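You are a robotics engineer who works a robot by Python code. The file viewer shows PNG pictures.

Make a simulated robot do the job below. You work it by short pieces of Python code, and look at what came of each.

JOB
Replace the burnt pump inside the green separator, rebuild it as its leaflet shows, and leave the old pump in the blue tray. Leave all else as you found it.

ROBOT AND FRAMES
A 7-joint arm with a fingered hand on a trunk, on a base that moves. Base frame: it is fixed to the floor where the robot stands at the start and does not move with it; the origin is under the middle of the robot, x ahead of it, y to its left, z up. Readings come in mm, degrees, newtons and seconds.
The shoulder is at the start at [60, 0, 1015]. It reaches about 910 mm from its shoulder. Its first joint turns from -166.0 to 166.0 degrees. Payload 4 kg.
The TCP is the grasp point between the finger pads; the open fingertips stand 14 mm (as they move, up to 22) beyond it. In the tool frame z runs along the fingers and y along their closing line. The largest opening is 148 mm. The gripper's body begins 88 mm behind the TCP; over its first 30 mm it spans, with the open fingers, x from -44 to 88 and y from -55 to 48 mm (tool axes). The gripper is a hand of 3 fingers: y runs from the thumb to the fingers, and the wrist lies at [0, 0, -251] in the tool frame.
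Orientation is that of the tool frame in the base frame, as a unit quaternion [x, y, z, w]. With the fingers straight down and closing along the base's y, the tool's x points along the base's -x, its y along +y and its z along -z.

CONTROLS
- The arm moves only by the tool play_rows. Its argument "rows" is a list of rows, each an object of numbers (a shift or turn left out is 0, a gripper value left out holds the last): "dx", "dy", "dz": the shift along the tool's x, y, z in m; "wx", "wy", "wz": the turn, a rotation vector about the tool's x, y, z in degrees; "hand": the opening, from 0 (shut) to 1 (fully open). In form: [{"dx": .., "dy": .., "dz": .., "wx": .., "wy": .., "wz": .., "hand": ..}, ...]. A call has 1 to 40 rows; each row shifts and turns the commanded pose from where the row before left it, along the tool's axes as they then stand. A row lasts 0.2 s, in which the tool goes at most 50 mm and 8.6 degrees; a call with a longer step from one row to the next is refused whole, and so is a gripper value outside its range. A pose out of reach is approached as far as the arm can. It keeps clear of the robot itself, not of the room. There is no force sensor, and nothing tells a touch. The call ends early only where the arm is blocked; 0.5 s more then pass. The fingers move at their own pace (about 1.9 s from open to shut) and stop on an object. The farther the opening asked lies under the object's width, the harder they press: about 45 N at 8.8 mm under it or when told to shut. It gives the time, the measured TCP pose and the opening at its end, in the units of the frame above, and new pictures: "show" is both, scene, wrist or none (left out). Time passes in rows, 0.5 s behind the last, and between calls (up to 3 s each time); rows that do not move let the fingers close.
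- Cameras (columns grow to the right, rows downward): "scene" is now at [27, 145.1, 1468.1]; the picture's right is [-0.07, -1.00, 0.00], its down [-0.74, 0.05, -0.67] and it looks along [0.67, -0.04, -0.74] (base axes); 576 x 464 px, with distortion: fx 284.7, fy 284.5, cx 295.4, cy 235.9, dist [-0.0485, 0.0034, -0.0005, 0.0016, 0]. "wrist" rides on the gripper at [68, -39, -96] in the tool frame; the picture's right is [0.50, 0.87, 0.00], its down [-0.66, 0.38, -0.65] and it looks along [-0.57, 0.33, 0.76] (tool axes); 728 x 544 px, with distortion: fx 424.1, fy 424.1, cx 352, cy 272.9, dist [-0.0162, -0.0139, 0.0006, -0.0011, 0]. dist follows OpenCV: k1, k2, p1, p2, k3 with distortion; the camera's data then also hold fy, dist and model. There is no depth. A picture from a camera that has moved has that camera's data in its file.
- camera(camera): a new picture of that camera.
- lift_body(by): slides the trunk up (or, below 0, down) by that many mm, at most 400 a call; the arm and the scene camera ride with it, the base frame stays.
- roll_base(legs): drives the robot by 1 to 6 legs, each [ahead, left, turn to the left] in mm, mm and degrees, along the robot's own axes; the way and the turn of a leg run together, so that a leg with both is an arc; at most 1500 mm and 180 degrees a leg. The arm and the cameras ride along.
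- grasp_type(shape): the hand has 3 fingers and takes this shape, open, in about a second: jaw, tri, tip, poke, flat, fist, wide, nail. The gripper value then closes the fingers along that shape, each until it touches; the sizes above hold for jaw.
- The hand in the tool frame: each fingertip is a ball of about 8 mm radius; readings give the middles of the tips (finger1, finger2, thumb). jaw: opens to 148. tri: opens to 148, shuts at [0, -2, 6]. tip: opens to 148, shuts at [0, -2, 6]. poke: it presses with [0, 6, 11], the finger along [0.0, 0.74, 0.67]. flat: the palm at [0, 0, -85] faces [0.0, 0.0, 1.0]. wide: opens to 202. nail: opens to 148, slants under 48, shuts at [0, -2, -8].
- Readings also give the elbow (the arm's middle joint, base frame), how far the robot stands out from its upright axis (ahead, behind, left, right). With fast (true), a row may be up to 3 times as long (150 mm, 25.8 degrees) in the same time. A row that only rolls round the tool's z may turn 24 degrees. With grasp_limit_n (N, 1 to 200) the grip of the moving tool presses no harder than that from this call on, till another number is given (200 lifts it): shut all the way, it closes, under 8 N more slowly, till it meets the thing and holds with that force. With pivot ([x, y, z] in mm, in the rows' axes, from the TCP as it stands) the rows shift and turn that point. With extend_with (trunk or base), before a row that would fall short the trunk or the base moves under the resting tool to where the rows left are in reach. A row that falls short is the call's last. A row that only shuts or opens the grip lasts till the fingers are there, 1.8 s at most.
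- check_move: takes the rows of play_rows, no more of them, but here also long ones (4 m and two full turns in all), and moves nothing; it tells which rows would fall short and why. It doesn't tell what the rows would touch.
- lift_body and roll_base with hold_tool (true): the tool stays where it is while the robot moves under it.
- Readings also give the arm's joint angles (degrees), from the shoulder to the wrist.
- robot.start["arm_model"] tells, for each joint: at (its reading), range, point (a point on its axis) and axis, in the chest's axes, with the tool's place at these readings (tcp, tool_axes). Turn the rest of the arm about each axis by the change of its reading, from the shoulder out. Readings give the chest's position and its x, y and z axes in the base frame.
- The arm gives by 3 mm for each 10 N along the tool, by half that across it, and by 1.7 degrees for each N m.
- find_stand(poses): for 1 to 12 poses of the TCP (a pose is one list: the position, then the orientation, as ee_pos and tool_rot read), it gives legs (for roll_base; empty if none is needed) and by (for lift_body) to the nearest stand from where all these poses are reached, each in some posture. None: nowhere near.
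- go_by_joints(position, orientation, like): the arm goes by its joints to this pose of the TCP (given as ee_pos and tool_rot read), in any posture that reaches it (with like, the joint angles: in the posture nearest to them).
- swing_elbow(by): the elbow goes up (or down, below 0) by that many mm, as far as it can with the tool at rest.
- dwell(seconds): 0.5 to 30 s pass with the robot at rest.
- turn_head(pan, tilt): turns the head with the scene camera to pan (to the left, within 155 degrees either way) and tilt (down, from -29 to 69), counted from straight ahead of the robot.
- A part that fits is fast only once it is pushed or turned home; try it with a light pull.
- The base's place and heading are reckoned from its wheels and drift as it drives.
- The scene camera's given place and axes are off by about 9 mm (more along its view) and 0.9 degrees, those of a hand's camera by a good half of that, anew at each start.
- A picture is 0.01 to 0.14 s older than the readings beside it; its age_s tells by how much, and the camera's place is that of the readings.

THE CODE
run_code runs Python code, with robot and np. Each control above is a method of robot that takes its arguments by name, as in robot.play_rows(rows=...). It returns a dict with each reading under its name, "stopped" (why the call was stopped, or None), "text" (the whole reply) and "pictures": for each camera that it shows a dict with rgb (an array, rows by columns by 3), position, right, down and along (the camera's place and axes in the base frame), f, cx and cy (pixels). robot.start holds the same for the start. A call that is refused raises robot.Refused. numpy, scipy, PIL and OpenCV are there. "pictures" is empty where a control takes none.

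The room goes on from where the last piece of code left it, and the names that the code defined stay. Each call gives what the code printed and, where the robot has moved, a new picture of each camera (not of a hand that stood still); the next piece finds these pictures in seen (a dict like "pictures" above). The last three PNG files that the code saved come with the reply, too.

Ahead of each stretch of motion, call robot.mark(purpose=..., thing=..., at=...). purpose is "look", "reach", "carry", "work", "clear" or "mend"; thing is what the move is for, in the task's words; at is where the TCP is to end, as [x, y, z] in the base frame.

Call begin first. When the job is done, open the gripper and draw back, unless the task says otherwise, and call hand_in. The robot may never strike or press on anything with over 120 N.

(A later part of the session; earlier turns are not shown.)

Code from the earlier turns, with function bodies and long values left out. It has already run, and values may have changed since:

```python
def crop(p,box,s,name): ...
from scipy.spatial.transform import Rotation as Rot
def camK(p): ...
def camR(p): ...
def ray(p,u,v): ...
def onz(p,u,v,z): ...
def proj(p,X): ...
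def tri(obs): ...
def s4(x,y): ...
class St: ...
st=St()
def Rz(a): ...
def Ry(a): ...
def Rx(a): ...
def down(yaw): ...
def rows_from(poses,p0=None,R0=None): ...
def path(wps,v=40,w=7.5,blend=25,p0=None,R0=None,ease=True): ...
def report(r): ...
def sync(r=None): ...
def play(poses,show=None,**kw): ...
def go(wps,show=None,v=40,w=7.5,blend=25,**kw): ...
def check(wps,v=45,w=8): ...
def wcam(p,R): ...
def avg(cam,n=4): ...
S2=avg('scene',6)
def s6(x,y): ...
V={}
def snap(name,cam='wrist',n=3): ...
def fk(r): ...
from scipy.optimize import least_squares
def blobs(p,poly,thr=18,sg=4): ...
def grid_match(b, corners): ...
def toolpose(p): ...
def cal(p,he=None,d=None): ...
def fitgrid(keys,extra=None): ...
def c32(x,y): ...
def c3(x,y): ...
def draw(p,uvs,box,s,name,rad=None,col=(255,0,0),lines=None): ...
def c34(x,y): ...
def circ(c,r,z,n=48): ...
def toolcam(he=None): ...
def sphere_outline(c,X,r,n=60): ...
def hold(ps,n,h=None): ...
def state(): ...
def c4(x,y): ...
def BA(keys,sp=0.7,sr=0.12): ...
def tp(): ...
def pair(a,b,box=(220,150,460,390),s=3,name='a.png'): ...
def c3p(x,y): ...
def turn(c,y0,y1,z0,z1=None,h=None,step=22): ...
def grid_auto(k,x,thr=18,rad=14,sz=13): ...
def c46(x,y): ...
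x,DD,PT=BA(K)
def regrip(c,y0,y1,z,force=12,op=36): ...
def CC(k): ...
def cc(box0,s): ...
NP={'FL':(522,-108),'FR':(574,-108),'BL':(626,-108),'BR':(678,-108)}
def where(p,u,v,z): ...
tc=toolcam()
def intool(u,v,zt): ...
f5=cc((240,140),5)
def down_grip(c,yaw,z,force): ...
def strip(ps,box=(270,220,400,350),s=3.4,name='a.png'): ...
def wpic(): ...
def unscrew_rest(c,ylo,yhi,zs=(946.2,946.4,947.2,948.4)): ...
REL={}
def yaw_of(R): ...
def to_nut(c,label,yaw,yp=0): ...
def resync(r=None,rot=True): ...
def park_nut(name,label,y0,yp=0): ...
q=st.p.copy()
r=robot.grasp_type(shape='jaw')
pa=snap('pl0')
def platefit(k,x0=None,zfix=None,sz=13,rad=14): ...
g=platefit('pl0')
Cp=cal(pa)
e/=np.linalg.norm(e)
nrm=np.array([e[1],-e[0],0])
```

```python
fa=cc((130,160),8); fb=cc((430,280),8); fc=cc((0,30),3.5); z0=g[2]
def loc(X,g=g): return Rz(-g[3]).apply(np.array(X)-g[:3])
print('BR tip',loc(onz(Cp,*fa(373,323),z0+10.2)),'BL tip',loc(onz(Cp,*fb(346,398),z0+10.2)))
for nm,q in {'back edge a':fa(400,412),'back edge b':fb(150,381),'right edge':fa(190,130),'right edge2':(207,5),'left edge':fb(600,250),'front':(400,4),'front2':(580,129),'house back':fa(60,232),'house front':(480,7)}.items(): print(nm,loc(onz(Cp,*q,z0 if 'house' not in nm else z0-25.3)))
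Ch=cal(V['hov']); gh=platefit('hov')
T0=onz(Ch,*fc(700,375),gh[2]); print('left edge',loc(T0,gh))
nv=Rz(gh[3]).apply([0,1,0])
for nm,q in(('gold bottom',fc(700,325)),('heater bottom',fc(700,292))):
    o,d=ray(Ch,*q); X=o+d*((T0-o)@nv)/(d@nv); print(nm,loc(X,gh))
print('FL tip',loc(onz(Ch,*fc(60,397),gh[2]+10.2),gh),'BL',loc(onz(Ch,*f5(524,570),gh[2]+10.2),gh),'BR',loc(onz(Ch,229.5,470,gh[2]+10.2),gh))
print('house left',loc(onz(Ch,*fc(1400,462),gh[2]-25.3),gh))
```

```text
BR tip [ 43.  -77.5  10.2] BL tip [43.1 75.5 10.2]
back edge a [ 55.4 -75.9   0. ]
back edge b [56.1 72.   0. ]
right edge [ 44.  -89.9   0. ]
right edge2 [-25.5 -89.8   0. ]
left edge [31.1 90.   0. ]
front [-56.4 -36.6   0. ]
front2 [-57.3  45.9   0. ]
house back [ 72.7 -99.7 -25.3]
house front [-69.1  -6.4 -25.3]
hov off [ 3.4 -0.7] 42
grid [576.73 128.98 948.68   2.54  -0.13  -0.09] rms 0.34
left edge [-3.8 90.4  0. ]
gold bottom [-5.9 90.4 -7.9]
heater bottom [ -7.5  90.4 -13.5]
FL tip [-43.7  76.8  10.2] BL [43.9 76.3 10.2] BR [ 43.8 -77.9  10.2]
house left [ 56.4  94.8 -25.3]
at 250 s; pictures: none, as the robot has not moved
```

```python
PY=2.55; cen=np.array([575.8,129.3,948.8])
gp=cen+Rz(PY).apply([0,-24.3,2.5]); print(gp)
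r=play(hold(path([(gp+[0,0,20],down(PY),1.0,20),(gp,down(PY),1.0,8)]),1)); print(r['fingertips']); tp()
pa=snap('pl1')
def rel_grid(k,x0=None,**kw):
    g=platefit(k,x0,**kw); t,Rt=toolpose(V[k]); yaw=yaw_of(Rt)
    d=Rz(-yaw).apply(g[:3]-t); print('  plate centre from TCP (level axes)',d.round(2),'yaw rel',round(g[3]-yaw,2)); return g,d,g[3]-yaw
x0=x.copy(); x0[6:9]=cen; g,d,dy=rel_grid('pl1',x0,sz=21,rad=20)
```

```text
[576.9 105.  951.3]
t 252.0 pos [578.3, 105.2, 951.8] err [1.4 0.2 0.5] rot err [0.  0.  0.1] w 148.0 J [-4.8, -3.4, -3.7, 127.4, -0.3, 55.9, -91.3]  
[[70.8, 40.9, 6.5], [-70.7, 40.5, 6.6], [0.4, -81.9, 6.1]]
  cam-tool [577.6 104.6 952.6] cmd [576.9 105.  951.3] rot err [-0.1 -0.   0.1]
pl1 off [1.7 2.5] 45
grid [575.55 129.63 949.98   2.61   0.07  -0.05] rms 0.35
  plate centre from TCP (level axes) [-0.9 25.1 -2.6] yaw rel 0.0
at 252 s; pictures: scene, wrist
```

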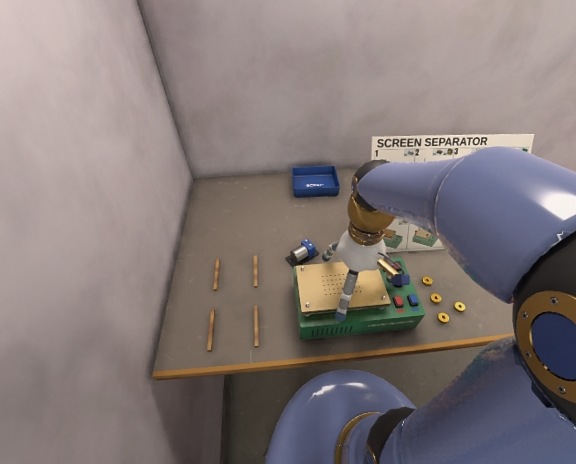

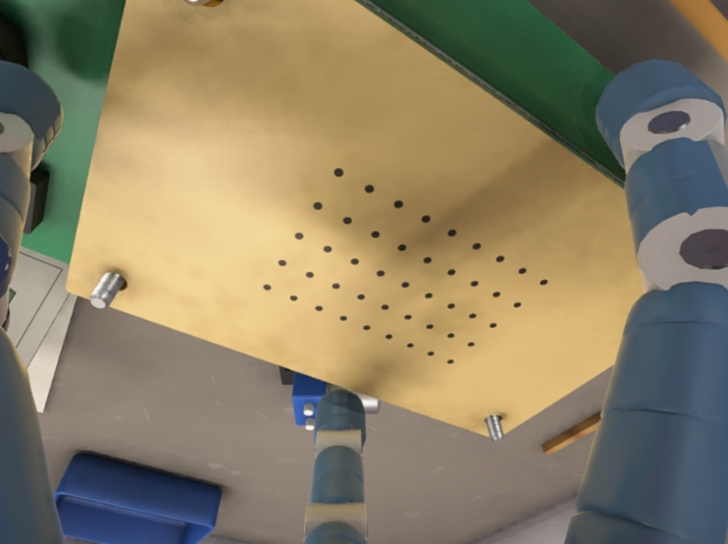

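```python
gp=st.p+Rz(PY).apply([-0.9,0.7,0])
r=play([(gp,down(PY),None),(gp,down(PY),0.0)],grasp_limit_n=20); r=play(hold([],1)); print(r['fingertips']); tp(); pb=snap('pl2'); g,d,dy=rel_grid('pl2',x0,sz=21,rad=20)
robot.mark(purpose='carry',thing='top plate',at=[684,348,869])
r=play(path([(gp+[0,0,7],down(PY),None)],v=2.5)); print(r['fingertips']); tp(); pc=snap('pl3'); x1=x0.copy(); x1[8]+=6; g,d,dy=rel_grid('pl3',x1,sz=21,rad=20)
crop(avg('scene'),(280,240,440,350),7,'a.png')
```

```text
t 253.9 pos [575.9, 102.6, 951.7] err [-0.1 -3.1  0.4] rot err [ 0.  -0.2 -0.1] w 120.0 J [-4.8, -3.6, -3.7, 127.6, -0.5, 55.8, -91.1]  
t 254.1 pos [575.9, 102.7, 951.7] err [-0.1 -3.   0.4] rot err [ 0.  -0.2 -0.1] w 118.8 J [-4.7, -3.6, -3.8, 127.6, -0.4, 55.8, -91.2]  
[[57.4, 28.5, 7.7], [-58.4, 29.3, 8.1], [0.2, -66.1, 7.2]]
  cam-tool [577.5 103.6 952.4] cmd [576.  105.7 951.3] rot err [ 0.  -0.  -0.2]
pl2 off [2.3 4.9] 45
grid [576.19 130.32 950.09   2.31   0.1   -0.05] rms 0.39
  plate centre from TCP (level axes) [-0.2 26.7 -2.3] yaw rel -0.08
t 255.4 pos [576.8, 103.9, 957.6] err [ 0.8 -1.8 -0.7] rot err [-0.2 -0.  -0.1] w 118.1 J [-4.8, -3.9, -3.7, 127.0, -0.5, 56.9, -91.0]  
[[57.4, 28.5, 7.7], [-58.4, 29.1, 7.4], [0.2, -66.1, 7.2]]
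  cam-tool [577.3 104.7 956.2] cmd [576.  105.7 958.3] rot err [-0.1 -0.  -0.1]
pl3 off [ 4.8 -0.1] 45
grid [575.86 131.39 953.47   2.4   -0.11  -0.05] rms 0.41
  plate centre from TCP (level axes) [-0.3 26.7 -2.8] yaw rel -0.04
at 255 s; pictures: scene, wrist, a.png
```

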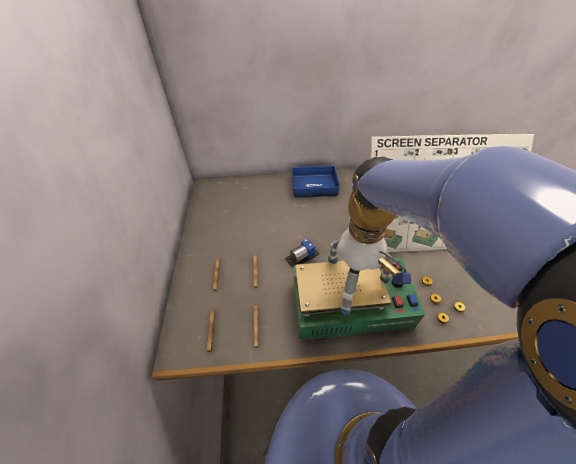

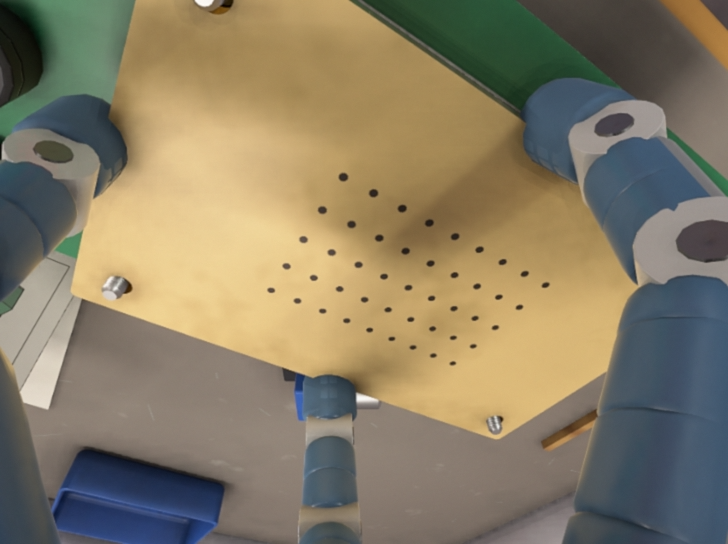

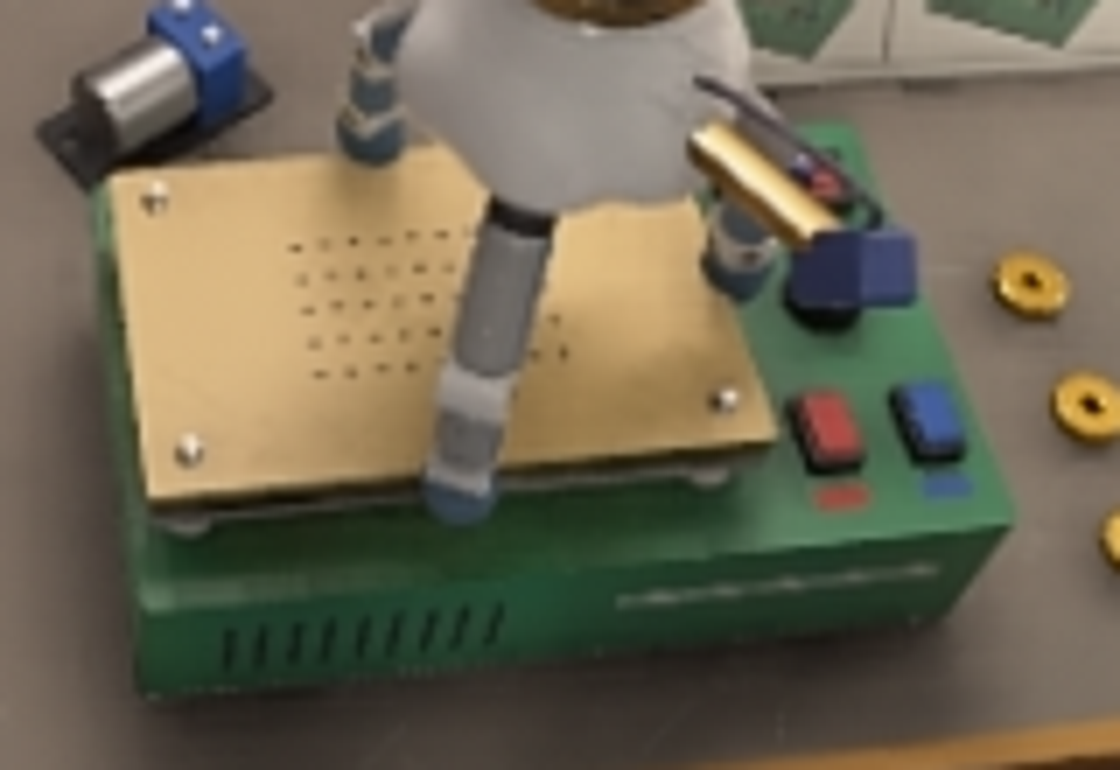

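```python
pair(pb,pc,box=(340,0,540,130),s=4.5,name='a.png'); pair(pb,pc,box=(160,0,260,50),s=9,name='b.png')
pair(S2,avg('scene'),box=(290,290,400,335),s=8,name='c.png')
```

```text
at 255 s; pictures: a.png, b.png, c.png
```

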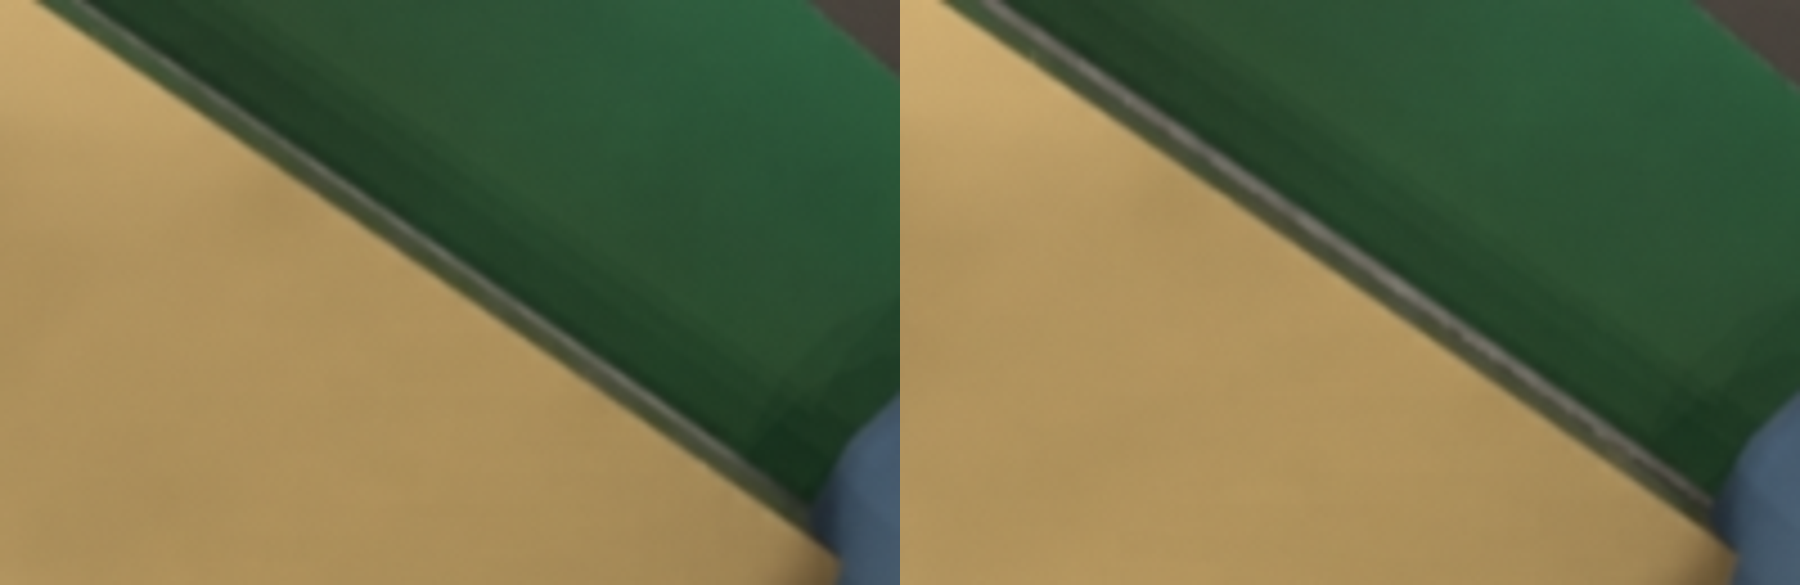

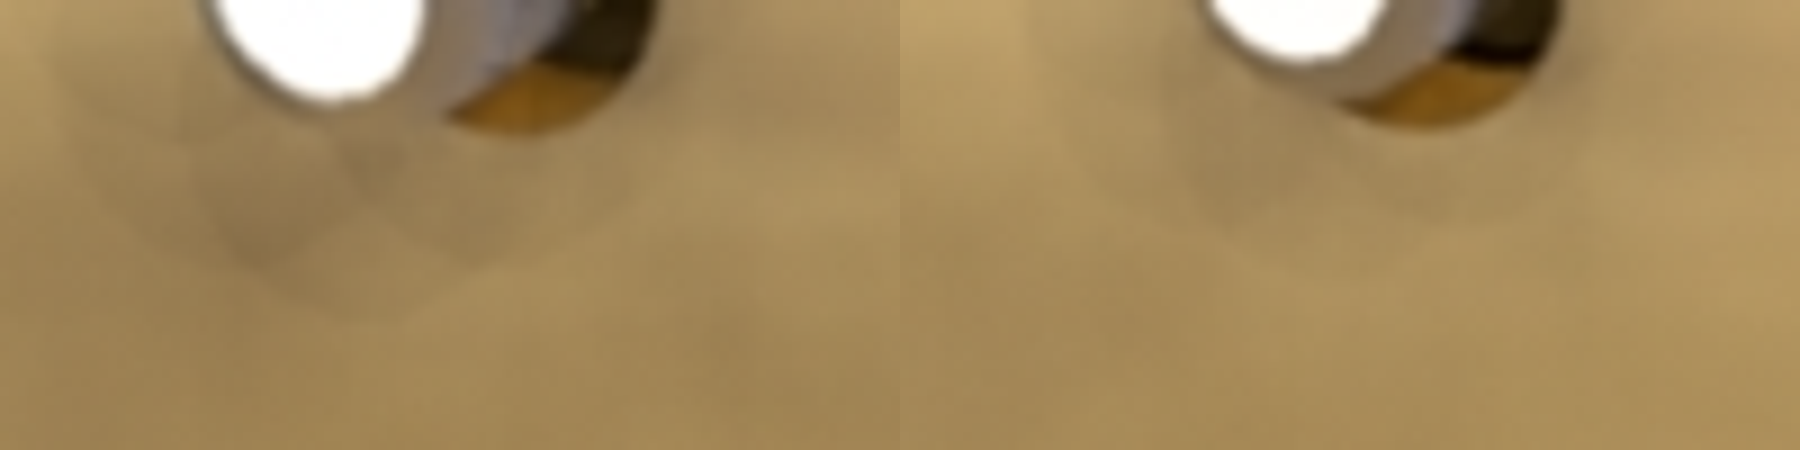

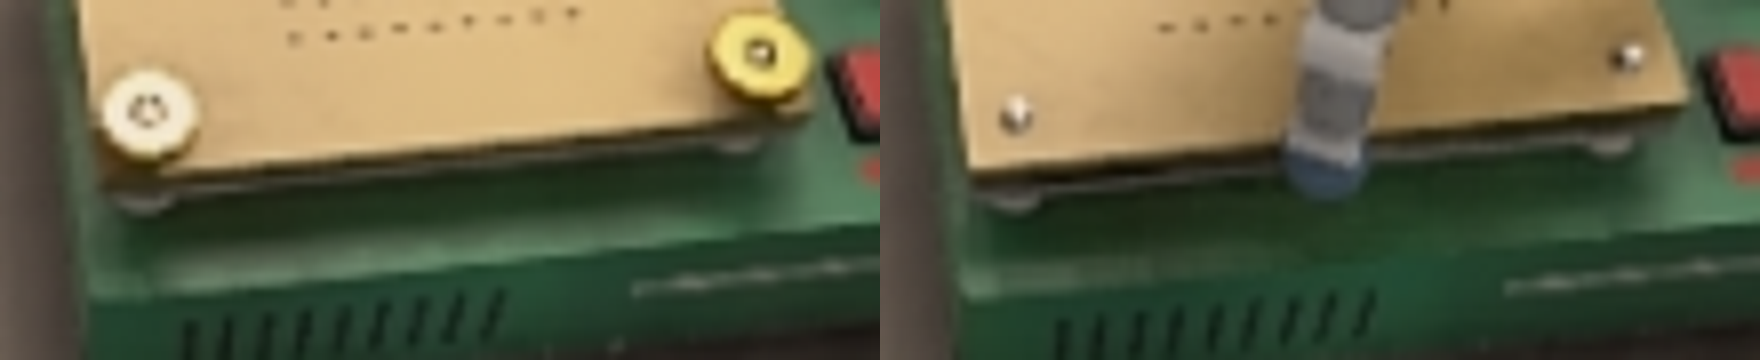

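```python
r=play(path([(gp+[0,0.3,15],down(PY),0.0)],v=2.5),grasp_limit_n=12); print(r['fingertips']); tp(); pd=snap('pl4'); x1=x0.copy(); x1[8]+=14; g,d,dy=rel_grid('pl4',x1,sz=21,rad=20)
pair(pc,pd,box=(340,0,540,130),s=4.5,name='a.png'); pair(pc,pd,box=(160,0,260,50),s=9,name='b.png')
pair(S2,avg('scene'),box=(290,290,400,335),s=8,name='c.png')
```

```text
t 256.8 pos [577.5, 104.7, 966.0] err [ 1.5 -1.3 -0.3] rot err [-0.6 -0.1 -0. ] w 118.9 J [-4.9, -4.6, -3.5, 126.0, -1.1, 58.6, -90.4]  
[[58.6, 28.6, 7.2], [-58.1, 29.6, 7.1], [0.2, -66.1, 7.2]]
  cam-tool [576.4 103.6 966.5] cmd [576.  106.  966.3] rot err [-0.7  0.1 -0. ]
pl4 off [4.7 0.8] 45
grid [575.11 130.66 963.     2.46  -1.43   0.01] rms 0.46
  plate centre from TCP (level axes) [-0.1 27.  -3.5] yaw rel -0.07
at 257 s; pictures: scene, wrist, a.png, b.png, c.png
```

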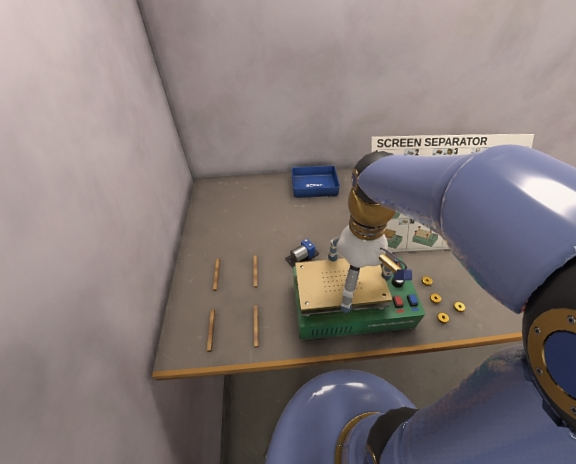

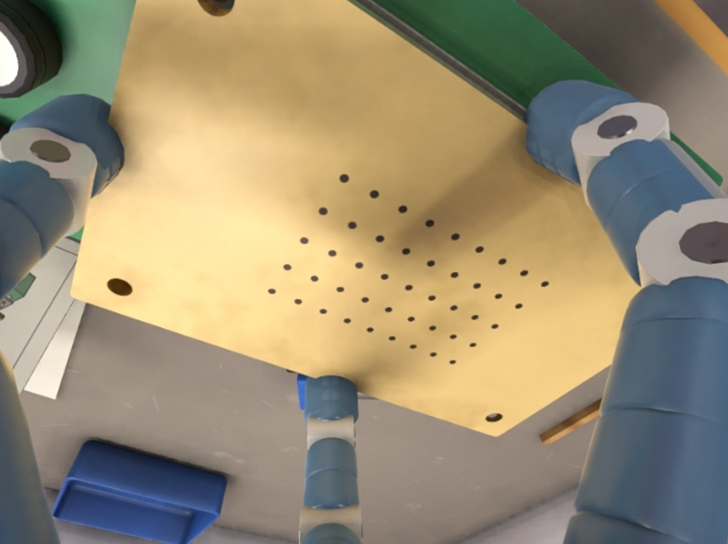

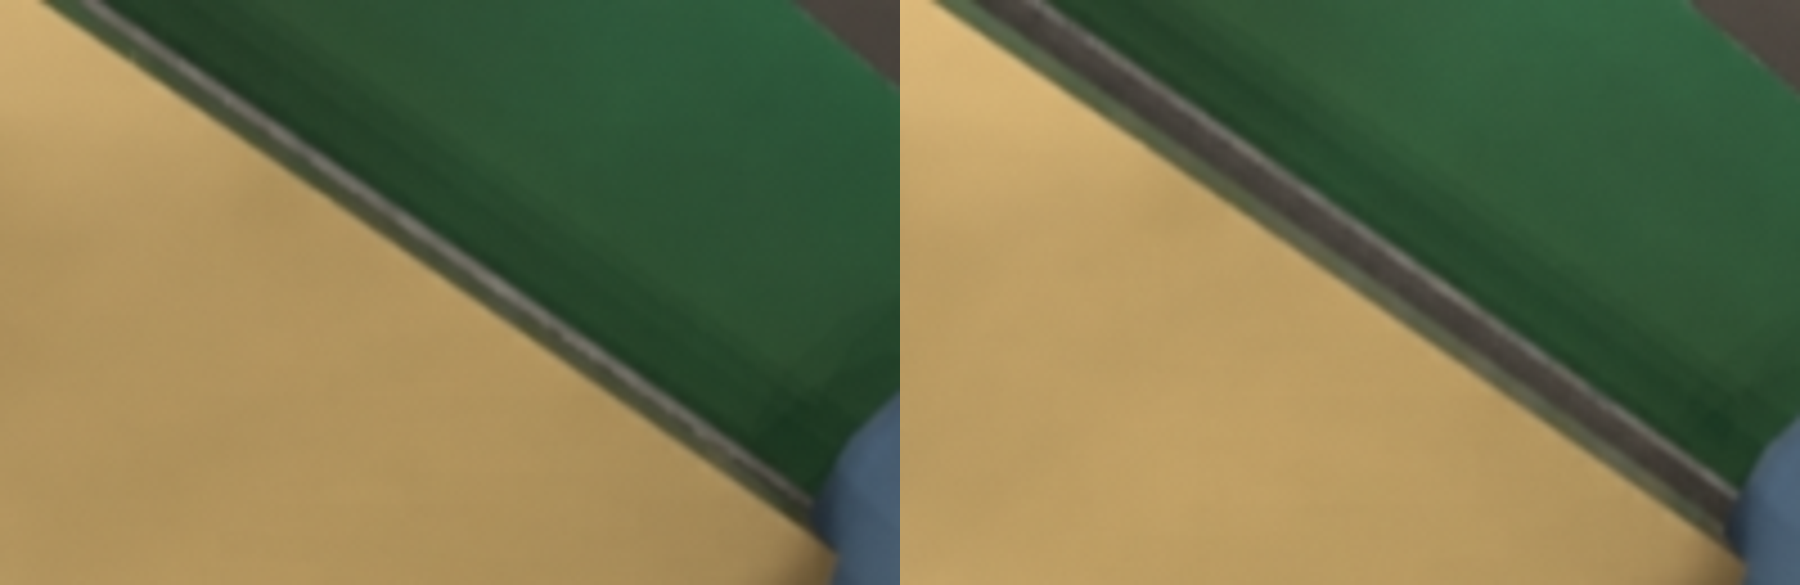

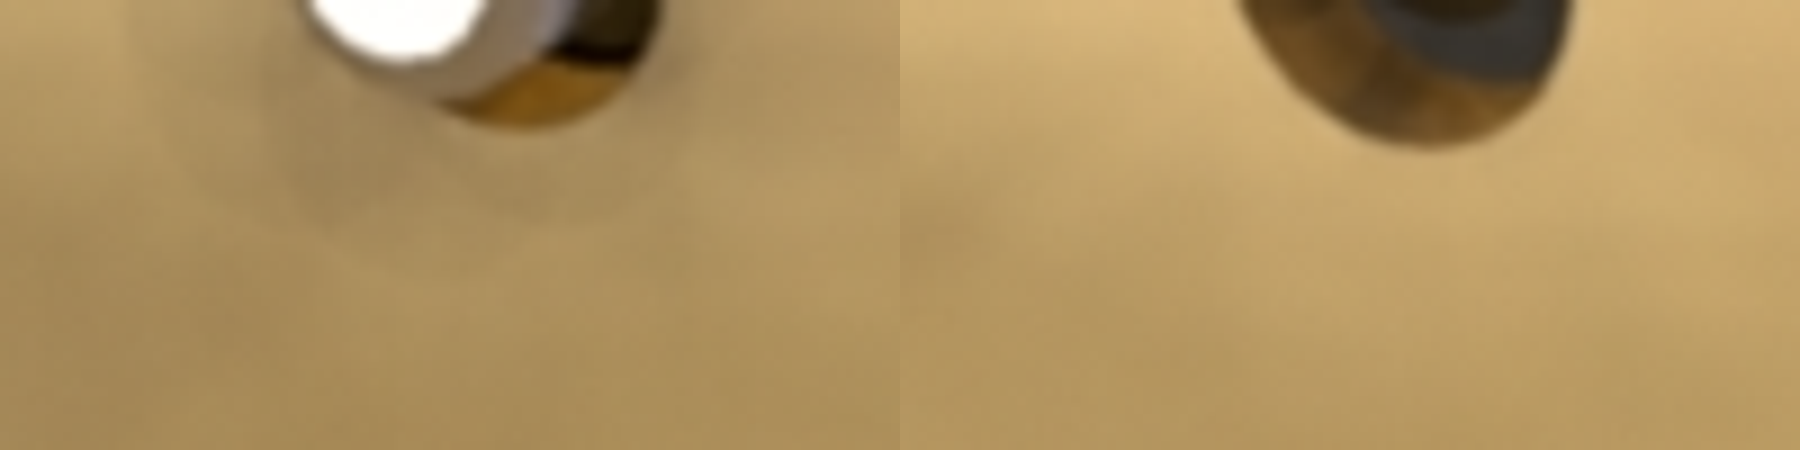

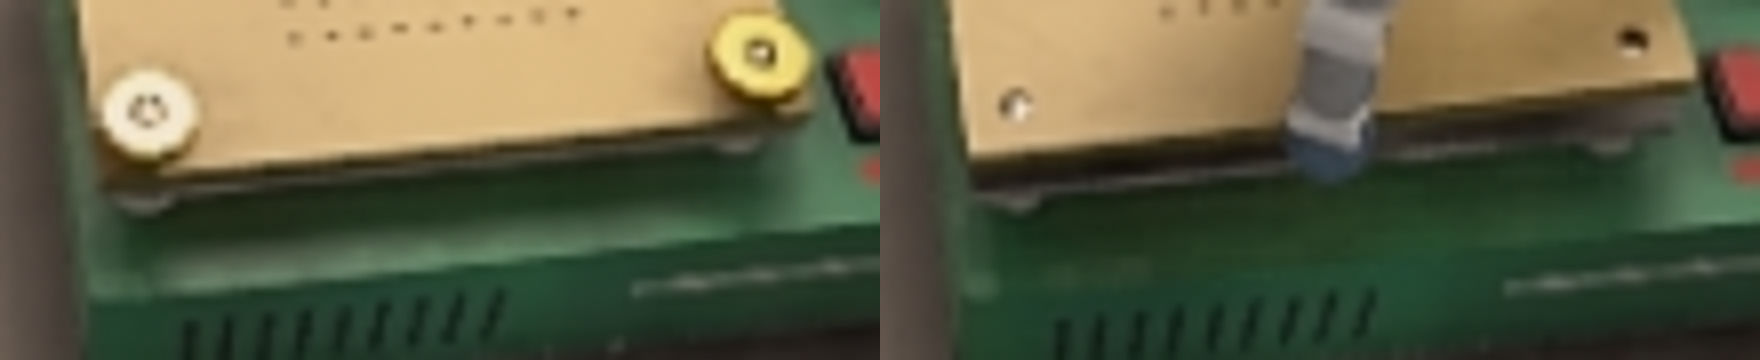

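```python
r=play(path([(gp+[0,-1.2,17],down(PY),0.0,2),(gp+[0,-1.5,28],down(PY),None,3.5)],blend=1),grasp_limit_n=20); print(r['fingertips']); tp(); pd=snap('pl5'); x1=x0.copy(); x1[8]+=27; g,d,dy=rel_grid('pl5',x1,sz=21,rad=20)
if abs(g[4])<2.5 and abs(g[5])<2:
    r=go([(gp+[0,0,52],down(PY),None,15),([685,345,1000],down(2.0),None,35),([685,345,890],down(2.0),None,25)],blend=30); tp(); pe=snap('pl6')
```

```text
t 258.5 pos [577.3, 104.6, 980.8] err [1.3 0.4 1.5] rot err [-0.1 -0.1  0.1] w 117.8 J [-4.8, -5.7, -3.7, 124.3, -0.4, 61.3, -91.2]  
[[56.6, 31.6, 6.5], [-58.1, 31.0, 7.4], [0.0, -63.6, 6.5]]
  cam-tool [577.3 104.  980.8] cmd [576.  104.2 979.3] rot err [-0. -0.  0.]
pl5 off [-10.7  -0.2] 38
grid [576.16 124.9  978.09   2.63  -0.51  -0.03] rms 0.42
  plate centre from TCP (level axes) [-0.2 20.9 -2.8] yaw rel 0.07
t 262.1 pos [684.6, 346.4, 890.8] err [-0.4  1.4  0.8] rot err [-0.1  0.1  0.1] w 116.1 J [-25.6, 28.8, 6.9, 95.5, -4.1, 56.1, -58.1]  
  cam-tool [686.1 346.4 891. ] cmd [685. 345. 890.] rot err [-0.2  0.2 -0.1]
at 262 s; pictures: scene, wrist
```

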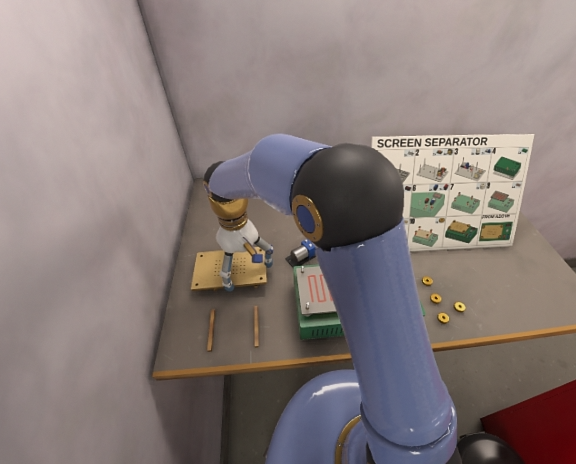

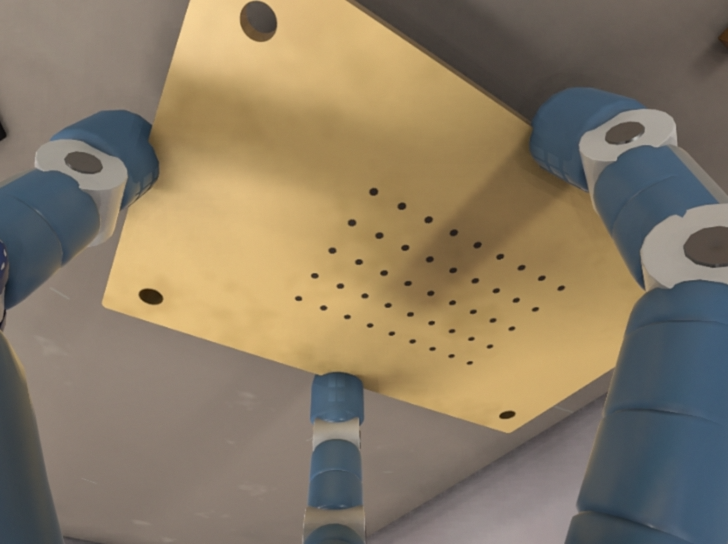

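```python
t,Rt=toolpose(V['pl6']); x1=x0.copy(); x1[6:9]=t+Rz(2).apply([0,35,-3]); x1[9]=2; g,d,dy=rel_grid('pl6',x1,sz=21,rad=12)
ty=372-d[1]-1; print(ty)
r=play(path([([684.5,ty,875],down(2.0),None,8),([684.5,ty,867.8],down(2.0),None,3)],blend=3)); print(r['fingertips']); tp(); pe=snap('pl7')
t,Rt=toolpose(V['pl7']); x1[6:9]=t+Rz(2).apply(d); g,d,dy=rel_grid('pl7',x1,sz=21,rad=12)
```

```text
pl6 off [ 1.6 -4.4] 41
grid [684.82 382.44 885.42   2.03  -2.05   0.21] rms 0.61
  plate centre from TCP (level axes) [-0.1 36.  -5.5] yaw rel 0.09
334.9479219058677
t 263.6 pos [683.8, 335.2, 871.7] err [-0.7  0.3  3.9] rot err [ 0.6  0.  -0.1] w 116.4 J [-24.2, 29.4, 7.0, 98.5, -3.8, 52.0, -59.4]  
[[56.7, 31.8, 7.9], [-58.7, 33.0, 7.4], [-0.6, -57.7, 7.8]]
  cam-tool [686.  335.8 871.4] cmd [684.5 334.9 867.8] rot err [ 0.5 -0.   0.1]
pl7 off [1.3 3. ] 45
grid [684.72 372.2  866.95   2.01   0.1   -0.05] rms 0.41
  plate centre from TCP (level axes) [ 0.  36.4 -4.4] yaw rel -0.11
at 264 s; pictures: scene, wrist
```

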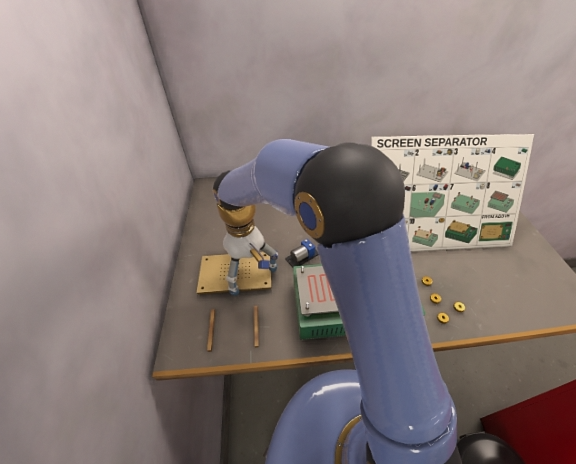

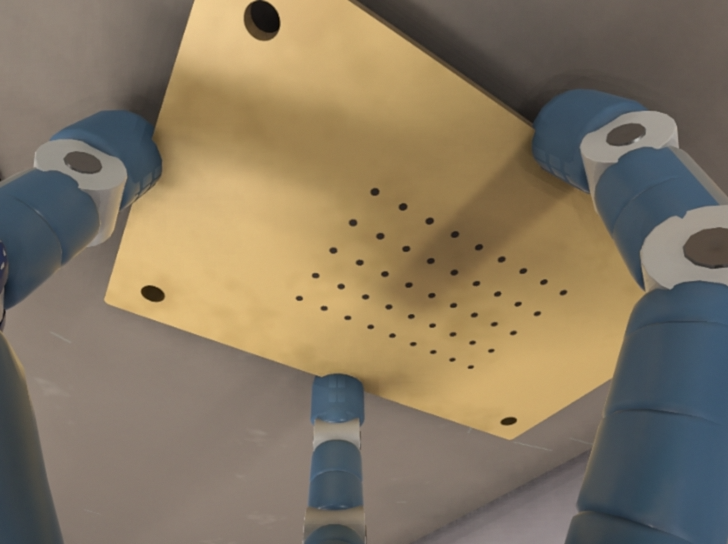

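```python
print('pump base corners',[onz(Cp,u,v,854.5) for u,v in((293,290),(293,325),(395,327))], onz(cal(V['pl6']),8,135,854.5))
e=np.array([57.4,28.5,0]);e/=np.linalg.norm(e); nrm=np.array([e[1],-e[0],0])
for nm,uv in(('DIP',(614,125)),('PIP',(704,241))):
    o,d_=ray(tc,*uv); X=o+d_*(10-o@nrm)/(d_@nrm); print(nm,round(X@e,1),round(X[2],1))
GOLD=g.copy()
robot.mark(purpose='clear',thing='top plate',at=[684,335,930])
r=play([(np.array([684.5,335.2,870.3]),down(2),None),(np.array([684.5,335.2,870.3]),down(2),142/148)]); print(r['fingertips']); pe=snap('pl8')
t,Rt=toolpose(V['pl8']); x1[6:9]=t+Rz(2).apply(d); g,d,dy=rel_grid('pl8',x1,sz=21,rad=12); GOLD=g.copy()
robot.mark(purpose='reach',thing='heater plate',at=[597,130,944])
r=go([([684.5,335,960],down(0),None,30),([660,290,1020],down(-25),None,40),([597,130,1020],down(-87.5),None,40)],w=8.2,blend=35)
r=robot.grasp_type(shape='wide'); report(r); print(r['fingertips']); tp(); pa=snap('ht0')
```

```text
pump base corners [array([730.7, 153. , 854.5]), array([767.4, 172.2, 854.5]), array([721.9, 248.3, 854.5])] [723.3 246.9 854.5]
DIP 69.6 -19.4
PIP 65.8 -51.7
t 265.5 pos [683.4, 336.6, 872.1] err [-1.1  1.4  1.8] rot err [-0.2 -0.   0.1] w 140.9 J [-24.6, 29.6, 6.8, 98.2, -4.2, 52.5, -58.9]  
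[[69.4, 39.2, 6.4], [-68.1, 39.1, 6.6], [-0.6, -78.9, 5.8]]
pl8 off [-1.6 -0.5] 45
grid [683.41 371.87 867.66   1.91   0.08  -0.06] rms 0.44
  plate centre from TCP (level axes) [-0.1 35.6 -4.1] yaw rel -0.13
t 269.1 pos [597.7, 131.1, 1020.9] err [0.7 1.1 0.9] rot err [0.2 0.  0.2] w 141.4 J [-13.7, -4.2, -8.0, 115.3, -0.4, 68.9, 3.3]  
t 270.0 pos [597.9, 131.3, 1020.9] err [0.9 1.3 0.9] rot err [0.2 0.  0.2] w 201.8 J [-13.7, -4.1, -8.0, 115.2, -0.4, 68.9, 3.3]  
[[95.3, 54.7, -11.0], [-94.8, 54.6, -11.8], [-0.6, -109.3, -12.7]]
  cam-tool [ 597.   131.8 1021.9] cmd [ 597.  130. 1020.] rot err [0.3 0.1 0.1]
at 270 s; pictures: scene, wrist
```

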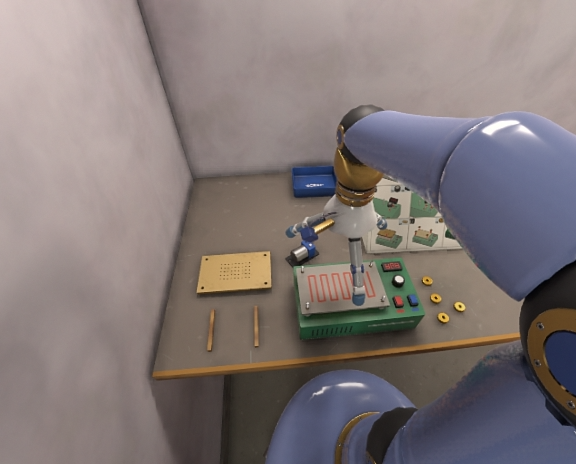

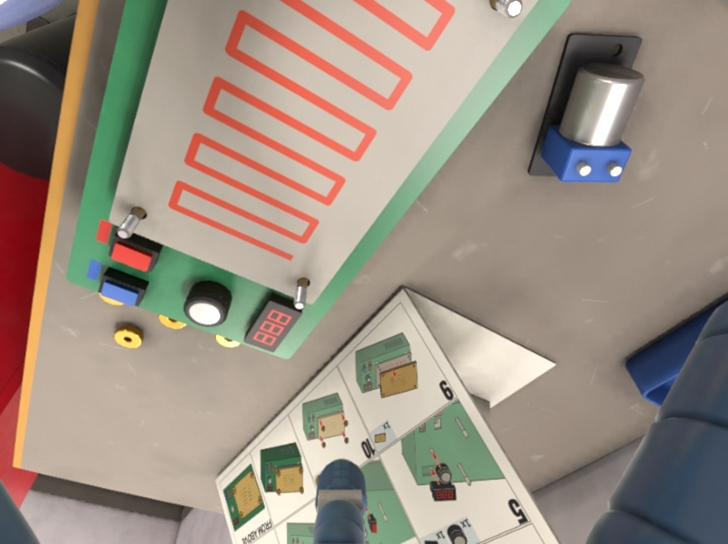

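```python
r=play(hold(path([([596.5,129.5,965],down(-87.5),172/202)],v=18),2)); print(r['fingertips']); tp(); pb=snap('ht1')
crop(pb,(60,0,660,450),2.4,'a.png')
```

```text
t 271.4 pos [597.2, 129.3, 965.1] err [ 0.7 -0.2  0.1] rot err [0.2 0.  0.2] w 170.2 J [-13.3, -1.0, -8.2, 122.1, 0.1, 58.8, 2.5]  
[[79.6, 45.1, -0.8], [-81.1, 46.8, -1.3], [-0.4, -92.5, -1.0]]
  cam-tool [594.8 128.9 966. ] cmd [596.5 129.5 965. ] rot err [0.2 0.1 0.1]
at 271 s; pictures: scene, wrist, a.png
```

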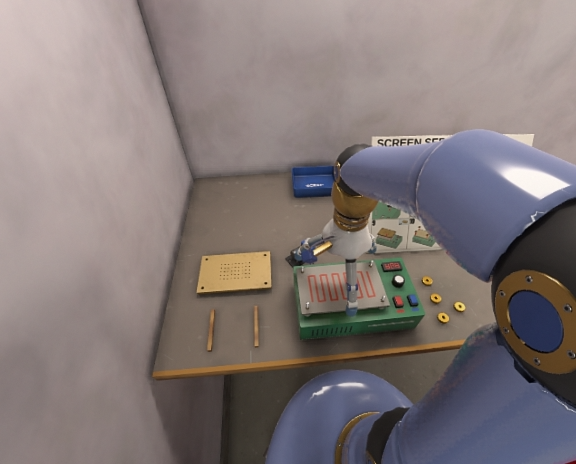

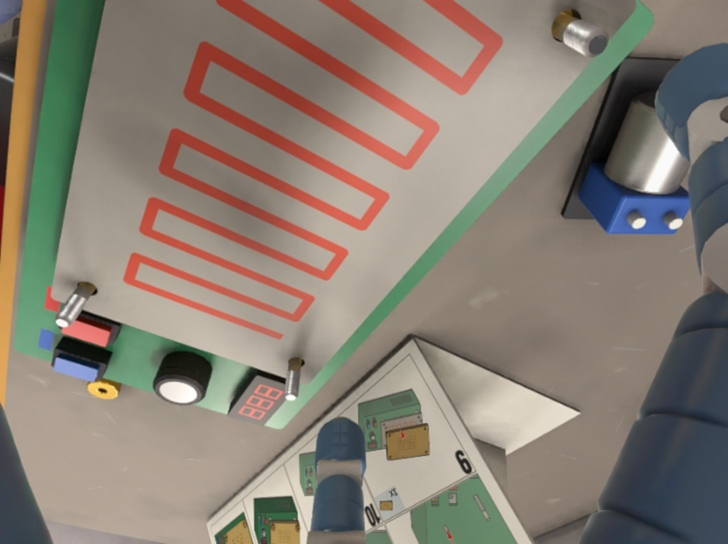

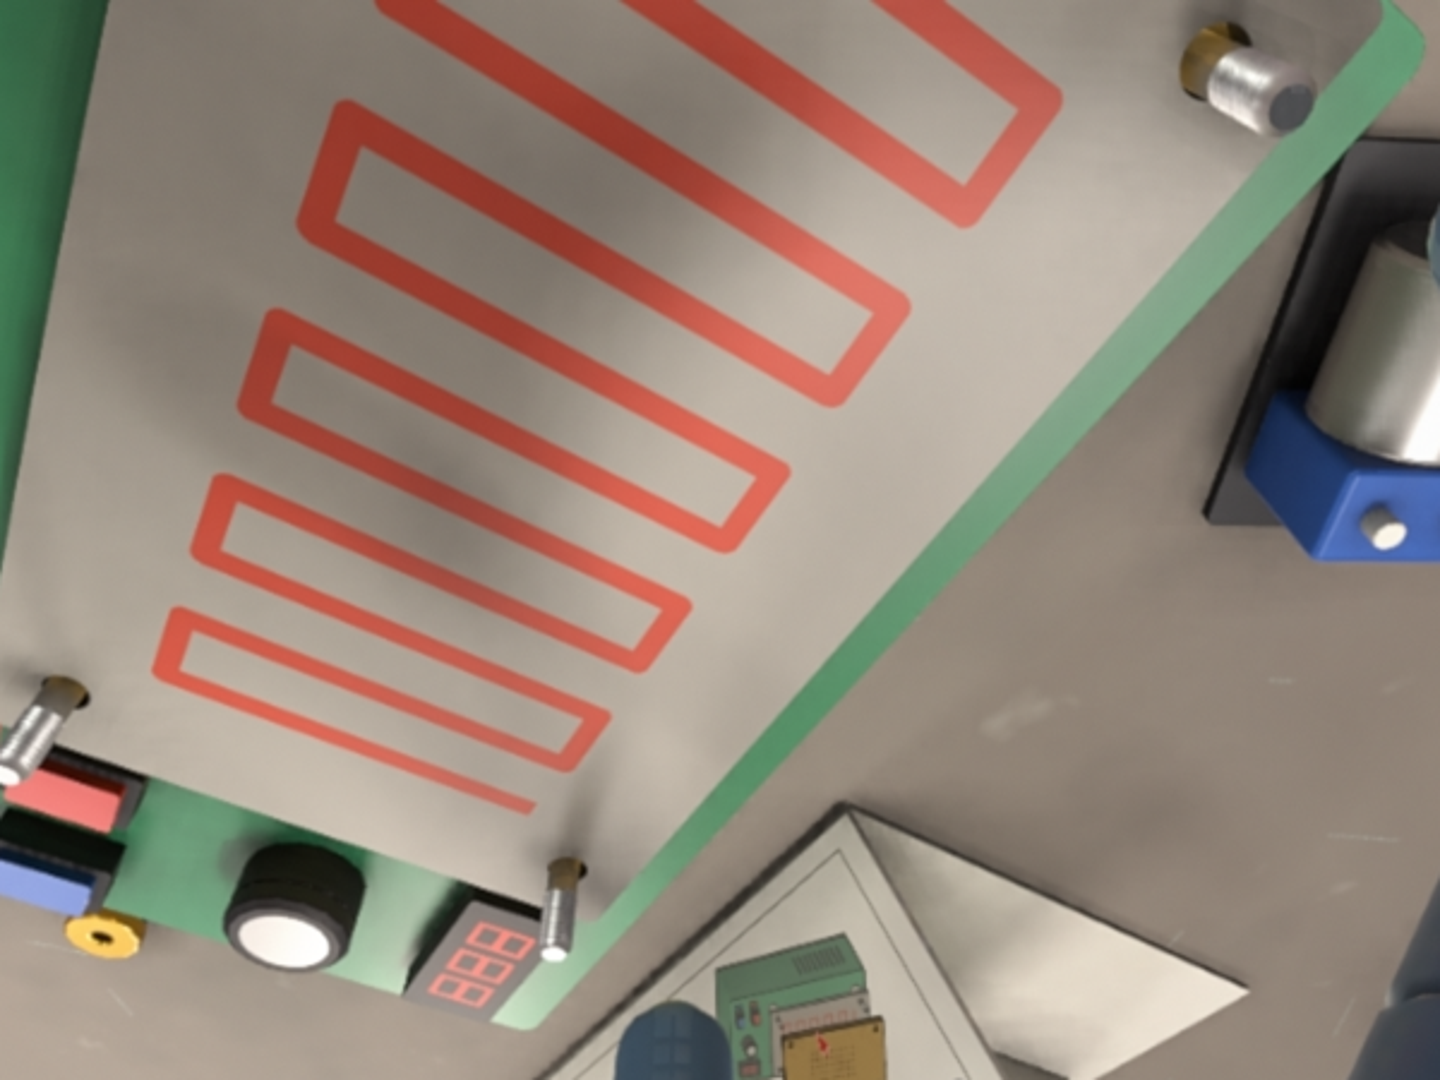

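```python
f=cc((60,0),2.4); Cb=cal(pb); t,Rt=toolpose(pb)
tips={'FR':f(9,775),'BR':f(553,954),'BL':f(1292,107)}
TP={k:onz(Cb,*q,959.0+0.6) for k,q in tips.items()}; print(TP,t)
print('dists',np.linalg.norm(TP['FR']-TP['BR']),np.linalg.norm(TP['BL']-TP['BR']))
cen=(TP['FR']+TP['BL'])/2; v=TP['BL']-TP['BR']; yaw=np.degrees(np.arctan2(-v[0],v[1])); print(cen,yaw,'from TCP',cen-t)
gg=np.r_[cen[:2],941.6,yaw]
for nm,q in {'front1':f(100,40),'front2':f(10,530),'back1':f(700,806),'back2':f(1200,228),'right':f(300,833),'right2':f(100,764),'holeBL':f(1217,62),'holeFR':f(65,694),'holeBR':f(567,871)}.items(): print(nm,loc(onz(Cb,*q,941.6),gg))
for nm,q in {'hb1':f(800,760),'hb2':f(1300,196),'hr':f(380,987),'hr2':f(180,929),'hf':(14,345),'hf2':(48,8),'hl':f(1405,12)}.items(): print(nm,loc(onz(Cb,*q,924.2),gg))
```

```text
{'FR': array([534.1,  50.2, 959.6]), 'BR': array([620.9,  53.1, 959.6]), 'BL': array([614.7, 206.4, 959.6])} [594.8 128.9 966. ]
dists 86.86222915048386 153.42339442039352
[574.4 128.3 959.6] 2.295680445979582 from TCP [-20.4  -0.5  -6.4]
front1 [-55.9  20.1   0. ]
front2 [-55.3 -48.5   0. ]
back1 [ 56.2 -48.9   0. ]
back2 [54.8 64.2  0. ]
right [ -1.6 -91.5   0. ]
right2 [-35.8 -91.2   0. ]
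holeBL [43.4 76.9  0. ]
holeFR [-43.6 -77.3   0. ]
holeBR [ 44.2 -77.    0. ]
hb1 [ 76.1 -44.8 -17.4]
hb2 [ 72.8  73.5 -17.4]
hr [  33.5 -161.6  -17.4]
hr2 [ -13.6 -162.   -17.4]
hf [ -73.7 -157.5  -17.4]
hf2 [-75.9   8.  -17.4]
hl [ 66.5  94.1 -17.4]
at 271 s; pictures: none, as the robot has not moved
```

```python
gp=np.array([596.8,128.7,940.0]); HY=-87.6
r=play(hold(path([(gp,down(HY),None)],v=9),1)); tp(); snap('ht2')
r=play(hold([],1,0.0),grasp_limit_n=15); r=play(hold([],1)); print(r['fingertips']); tp(); pa=snap('ht3')
robot.mark(purpose='carry',thing='heater plate',at=[555,367,864])
r=play(path([(gp+[0,0,12],down(HY),None)],v=3.5)); print(r['fingertips']); tp(); pb=snap('ht4')
pair(pa,pb,box=(0,0,728,544),s=1.25)
```

```text
t 272.6 pos [596.8, 130.1, 940.1] err [0.  1.4 0.1] rot err [0.2 0.  0.3] w 171.7 J [-13.1, 1.2, -8.1, 124.7, 0.4, 54.1, 2.2]  
  cam-tool [596.6 130.5 941.7] cmd [596.8 128.7 940. ] rot err [0.3 0.1 0.2]
t 274.1 pos [597.0, 130.1, 940.3] err [0.2 1.4 0.3] rot err [0.2 0.  0.3] w 141.5 J [-13.2, 1.2, -8.1, 124.7, 0.4, 54.1, 2.2]  
t 274.8 pos [597.3, 130.4, 940.2] err [0.5 1.7 0.2] rot err [0.2 0.  0.2] w 137.9 J [-13.2, 1.2, -8.1, 124.7, 0.4, 54.1, 2.4]  
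[[59.6, 36.8, 4.6], [-68.2, 38.8, 6.1], [-0.4, -86.7, 3.6]]
  cam-tool [597.  130.6 940.9] cmd [596.8 128.7 940. ] rot err [ 0.2 -0.   0.1]
t 276.3 pos [598.4, 129.7, 953.1] err [1.6 1.  1.1] rot err [ 0.2 -0.1 -0.1] w 119.7 J [-13.1, 0.1, -8.1, 123.5, 0.2, 56.4, 2.5]  
[[44.5, 35.3, 6.0], [-50.2, 32.9, 9.5], [0.0, -72.8, 7.7]]
  cam-tool [598.2 130.6 953.1] cmd [596.8 128.7 952. ] rot err [ 0.2 -0.1 -0.1]
at 276 s; pictures: scene, wrist, a.png
```

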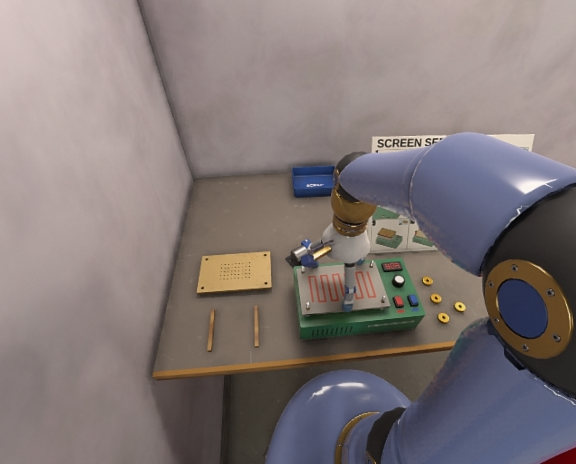

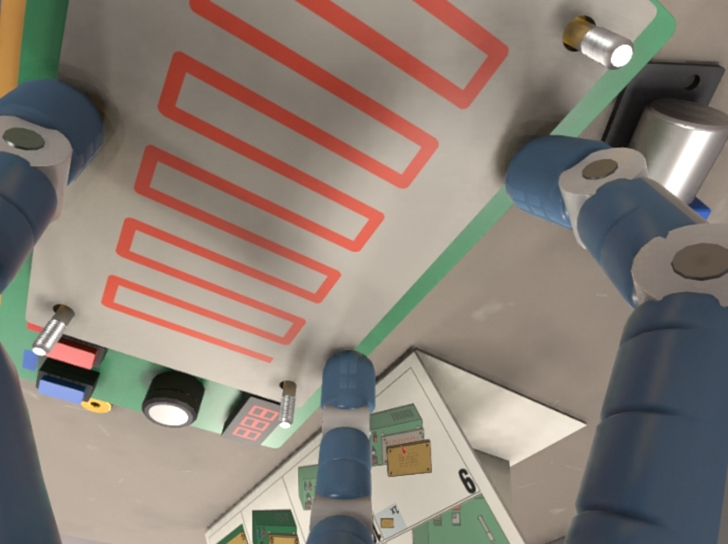

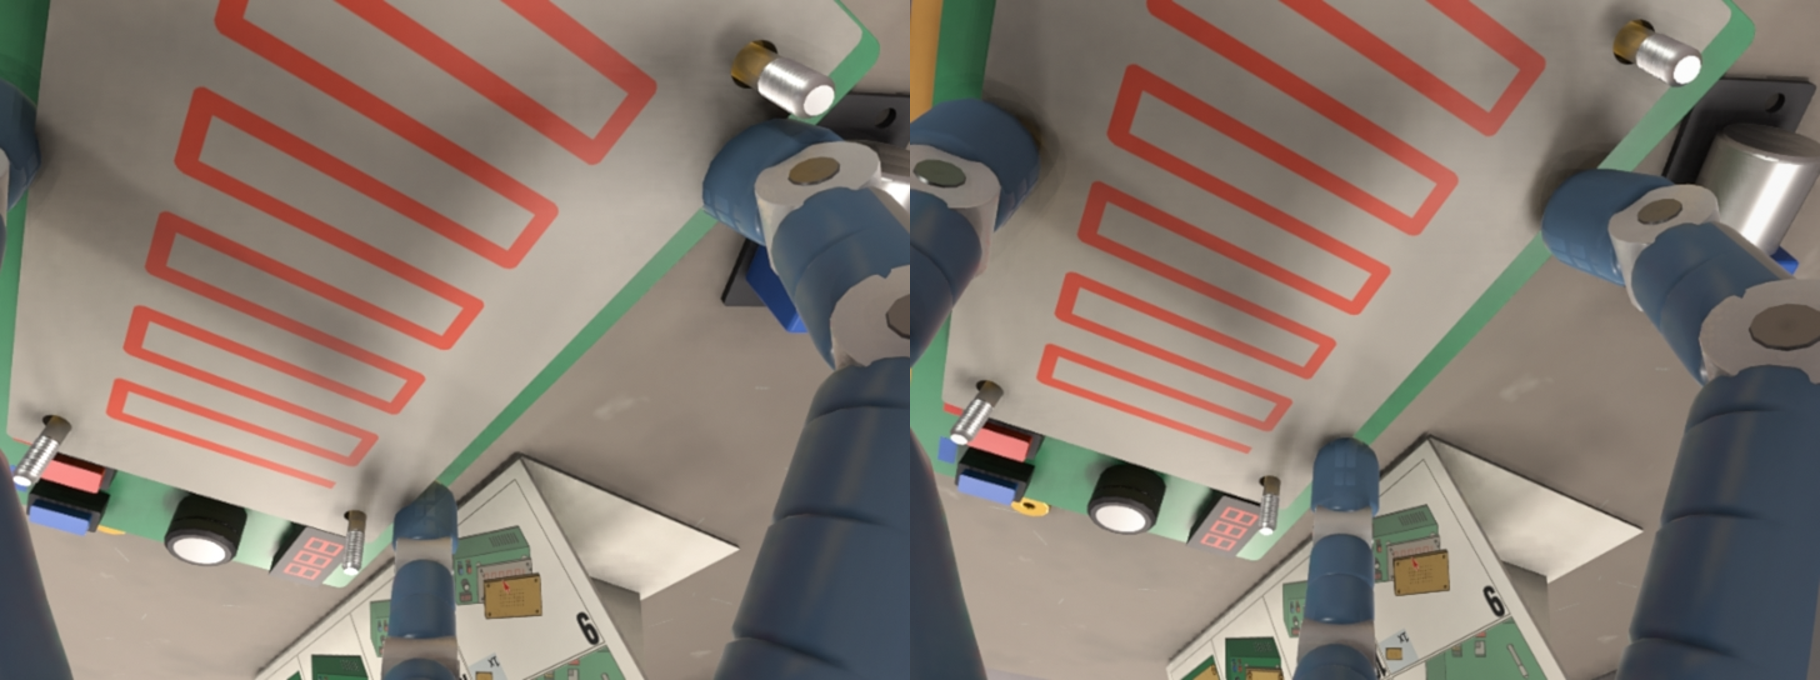

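```python
hc=np.array([575.6,128.2,941.0]); HY=2.4
gp=hc+Rz(HY).apply([0,-20.5,0]); gp[2]=941.0-4.5+6.5
robot.mark(purpose='mend',thing='heater plate (grip anew by its right end)',at=gp.tolist())
p=st.p.copy()
ps=[(p,st.R,156/202)]+path([(p+[0,0,32],down(-84),None,18),(np.r_[gp[:2],985],down(HY-3),None),(gp+[0,0,22],down(HY),None,12)],w=8.2,blend=8)
r=play(hold(ps,1)); print(r['fingertips']); tp(); pa=snap('ht5')
crop(pa,(0,0,728,544),2,'a.png')
```

```text
t 280.7 pos [576.2, 108.5, 966.3] err [-0.3  0.8  1.3] rot err [ 0.1 -0.1  0. ] w 155.2 J [-14.9, -4.8, -12.9, 126.0, -1.1, 58.6, -89.6]  
[[73.7, 43.2, 3.8], [-75.2, 43.3, 3.6], [-0.4, -85.3, 3.1]]
  cam-tool [576.2 108.2 966.6] cmd [576.5 107.7 965. ] rot err [ 0.2 -0.1 -0. ]
at 281 s; pictures: scene, wrist, a.png
```

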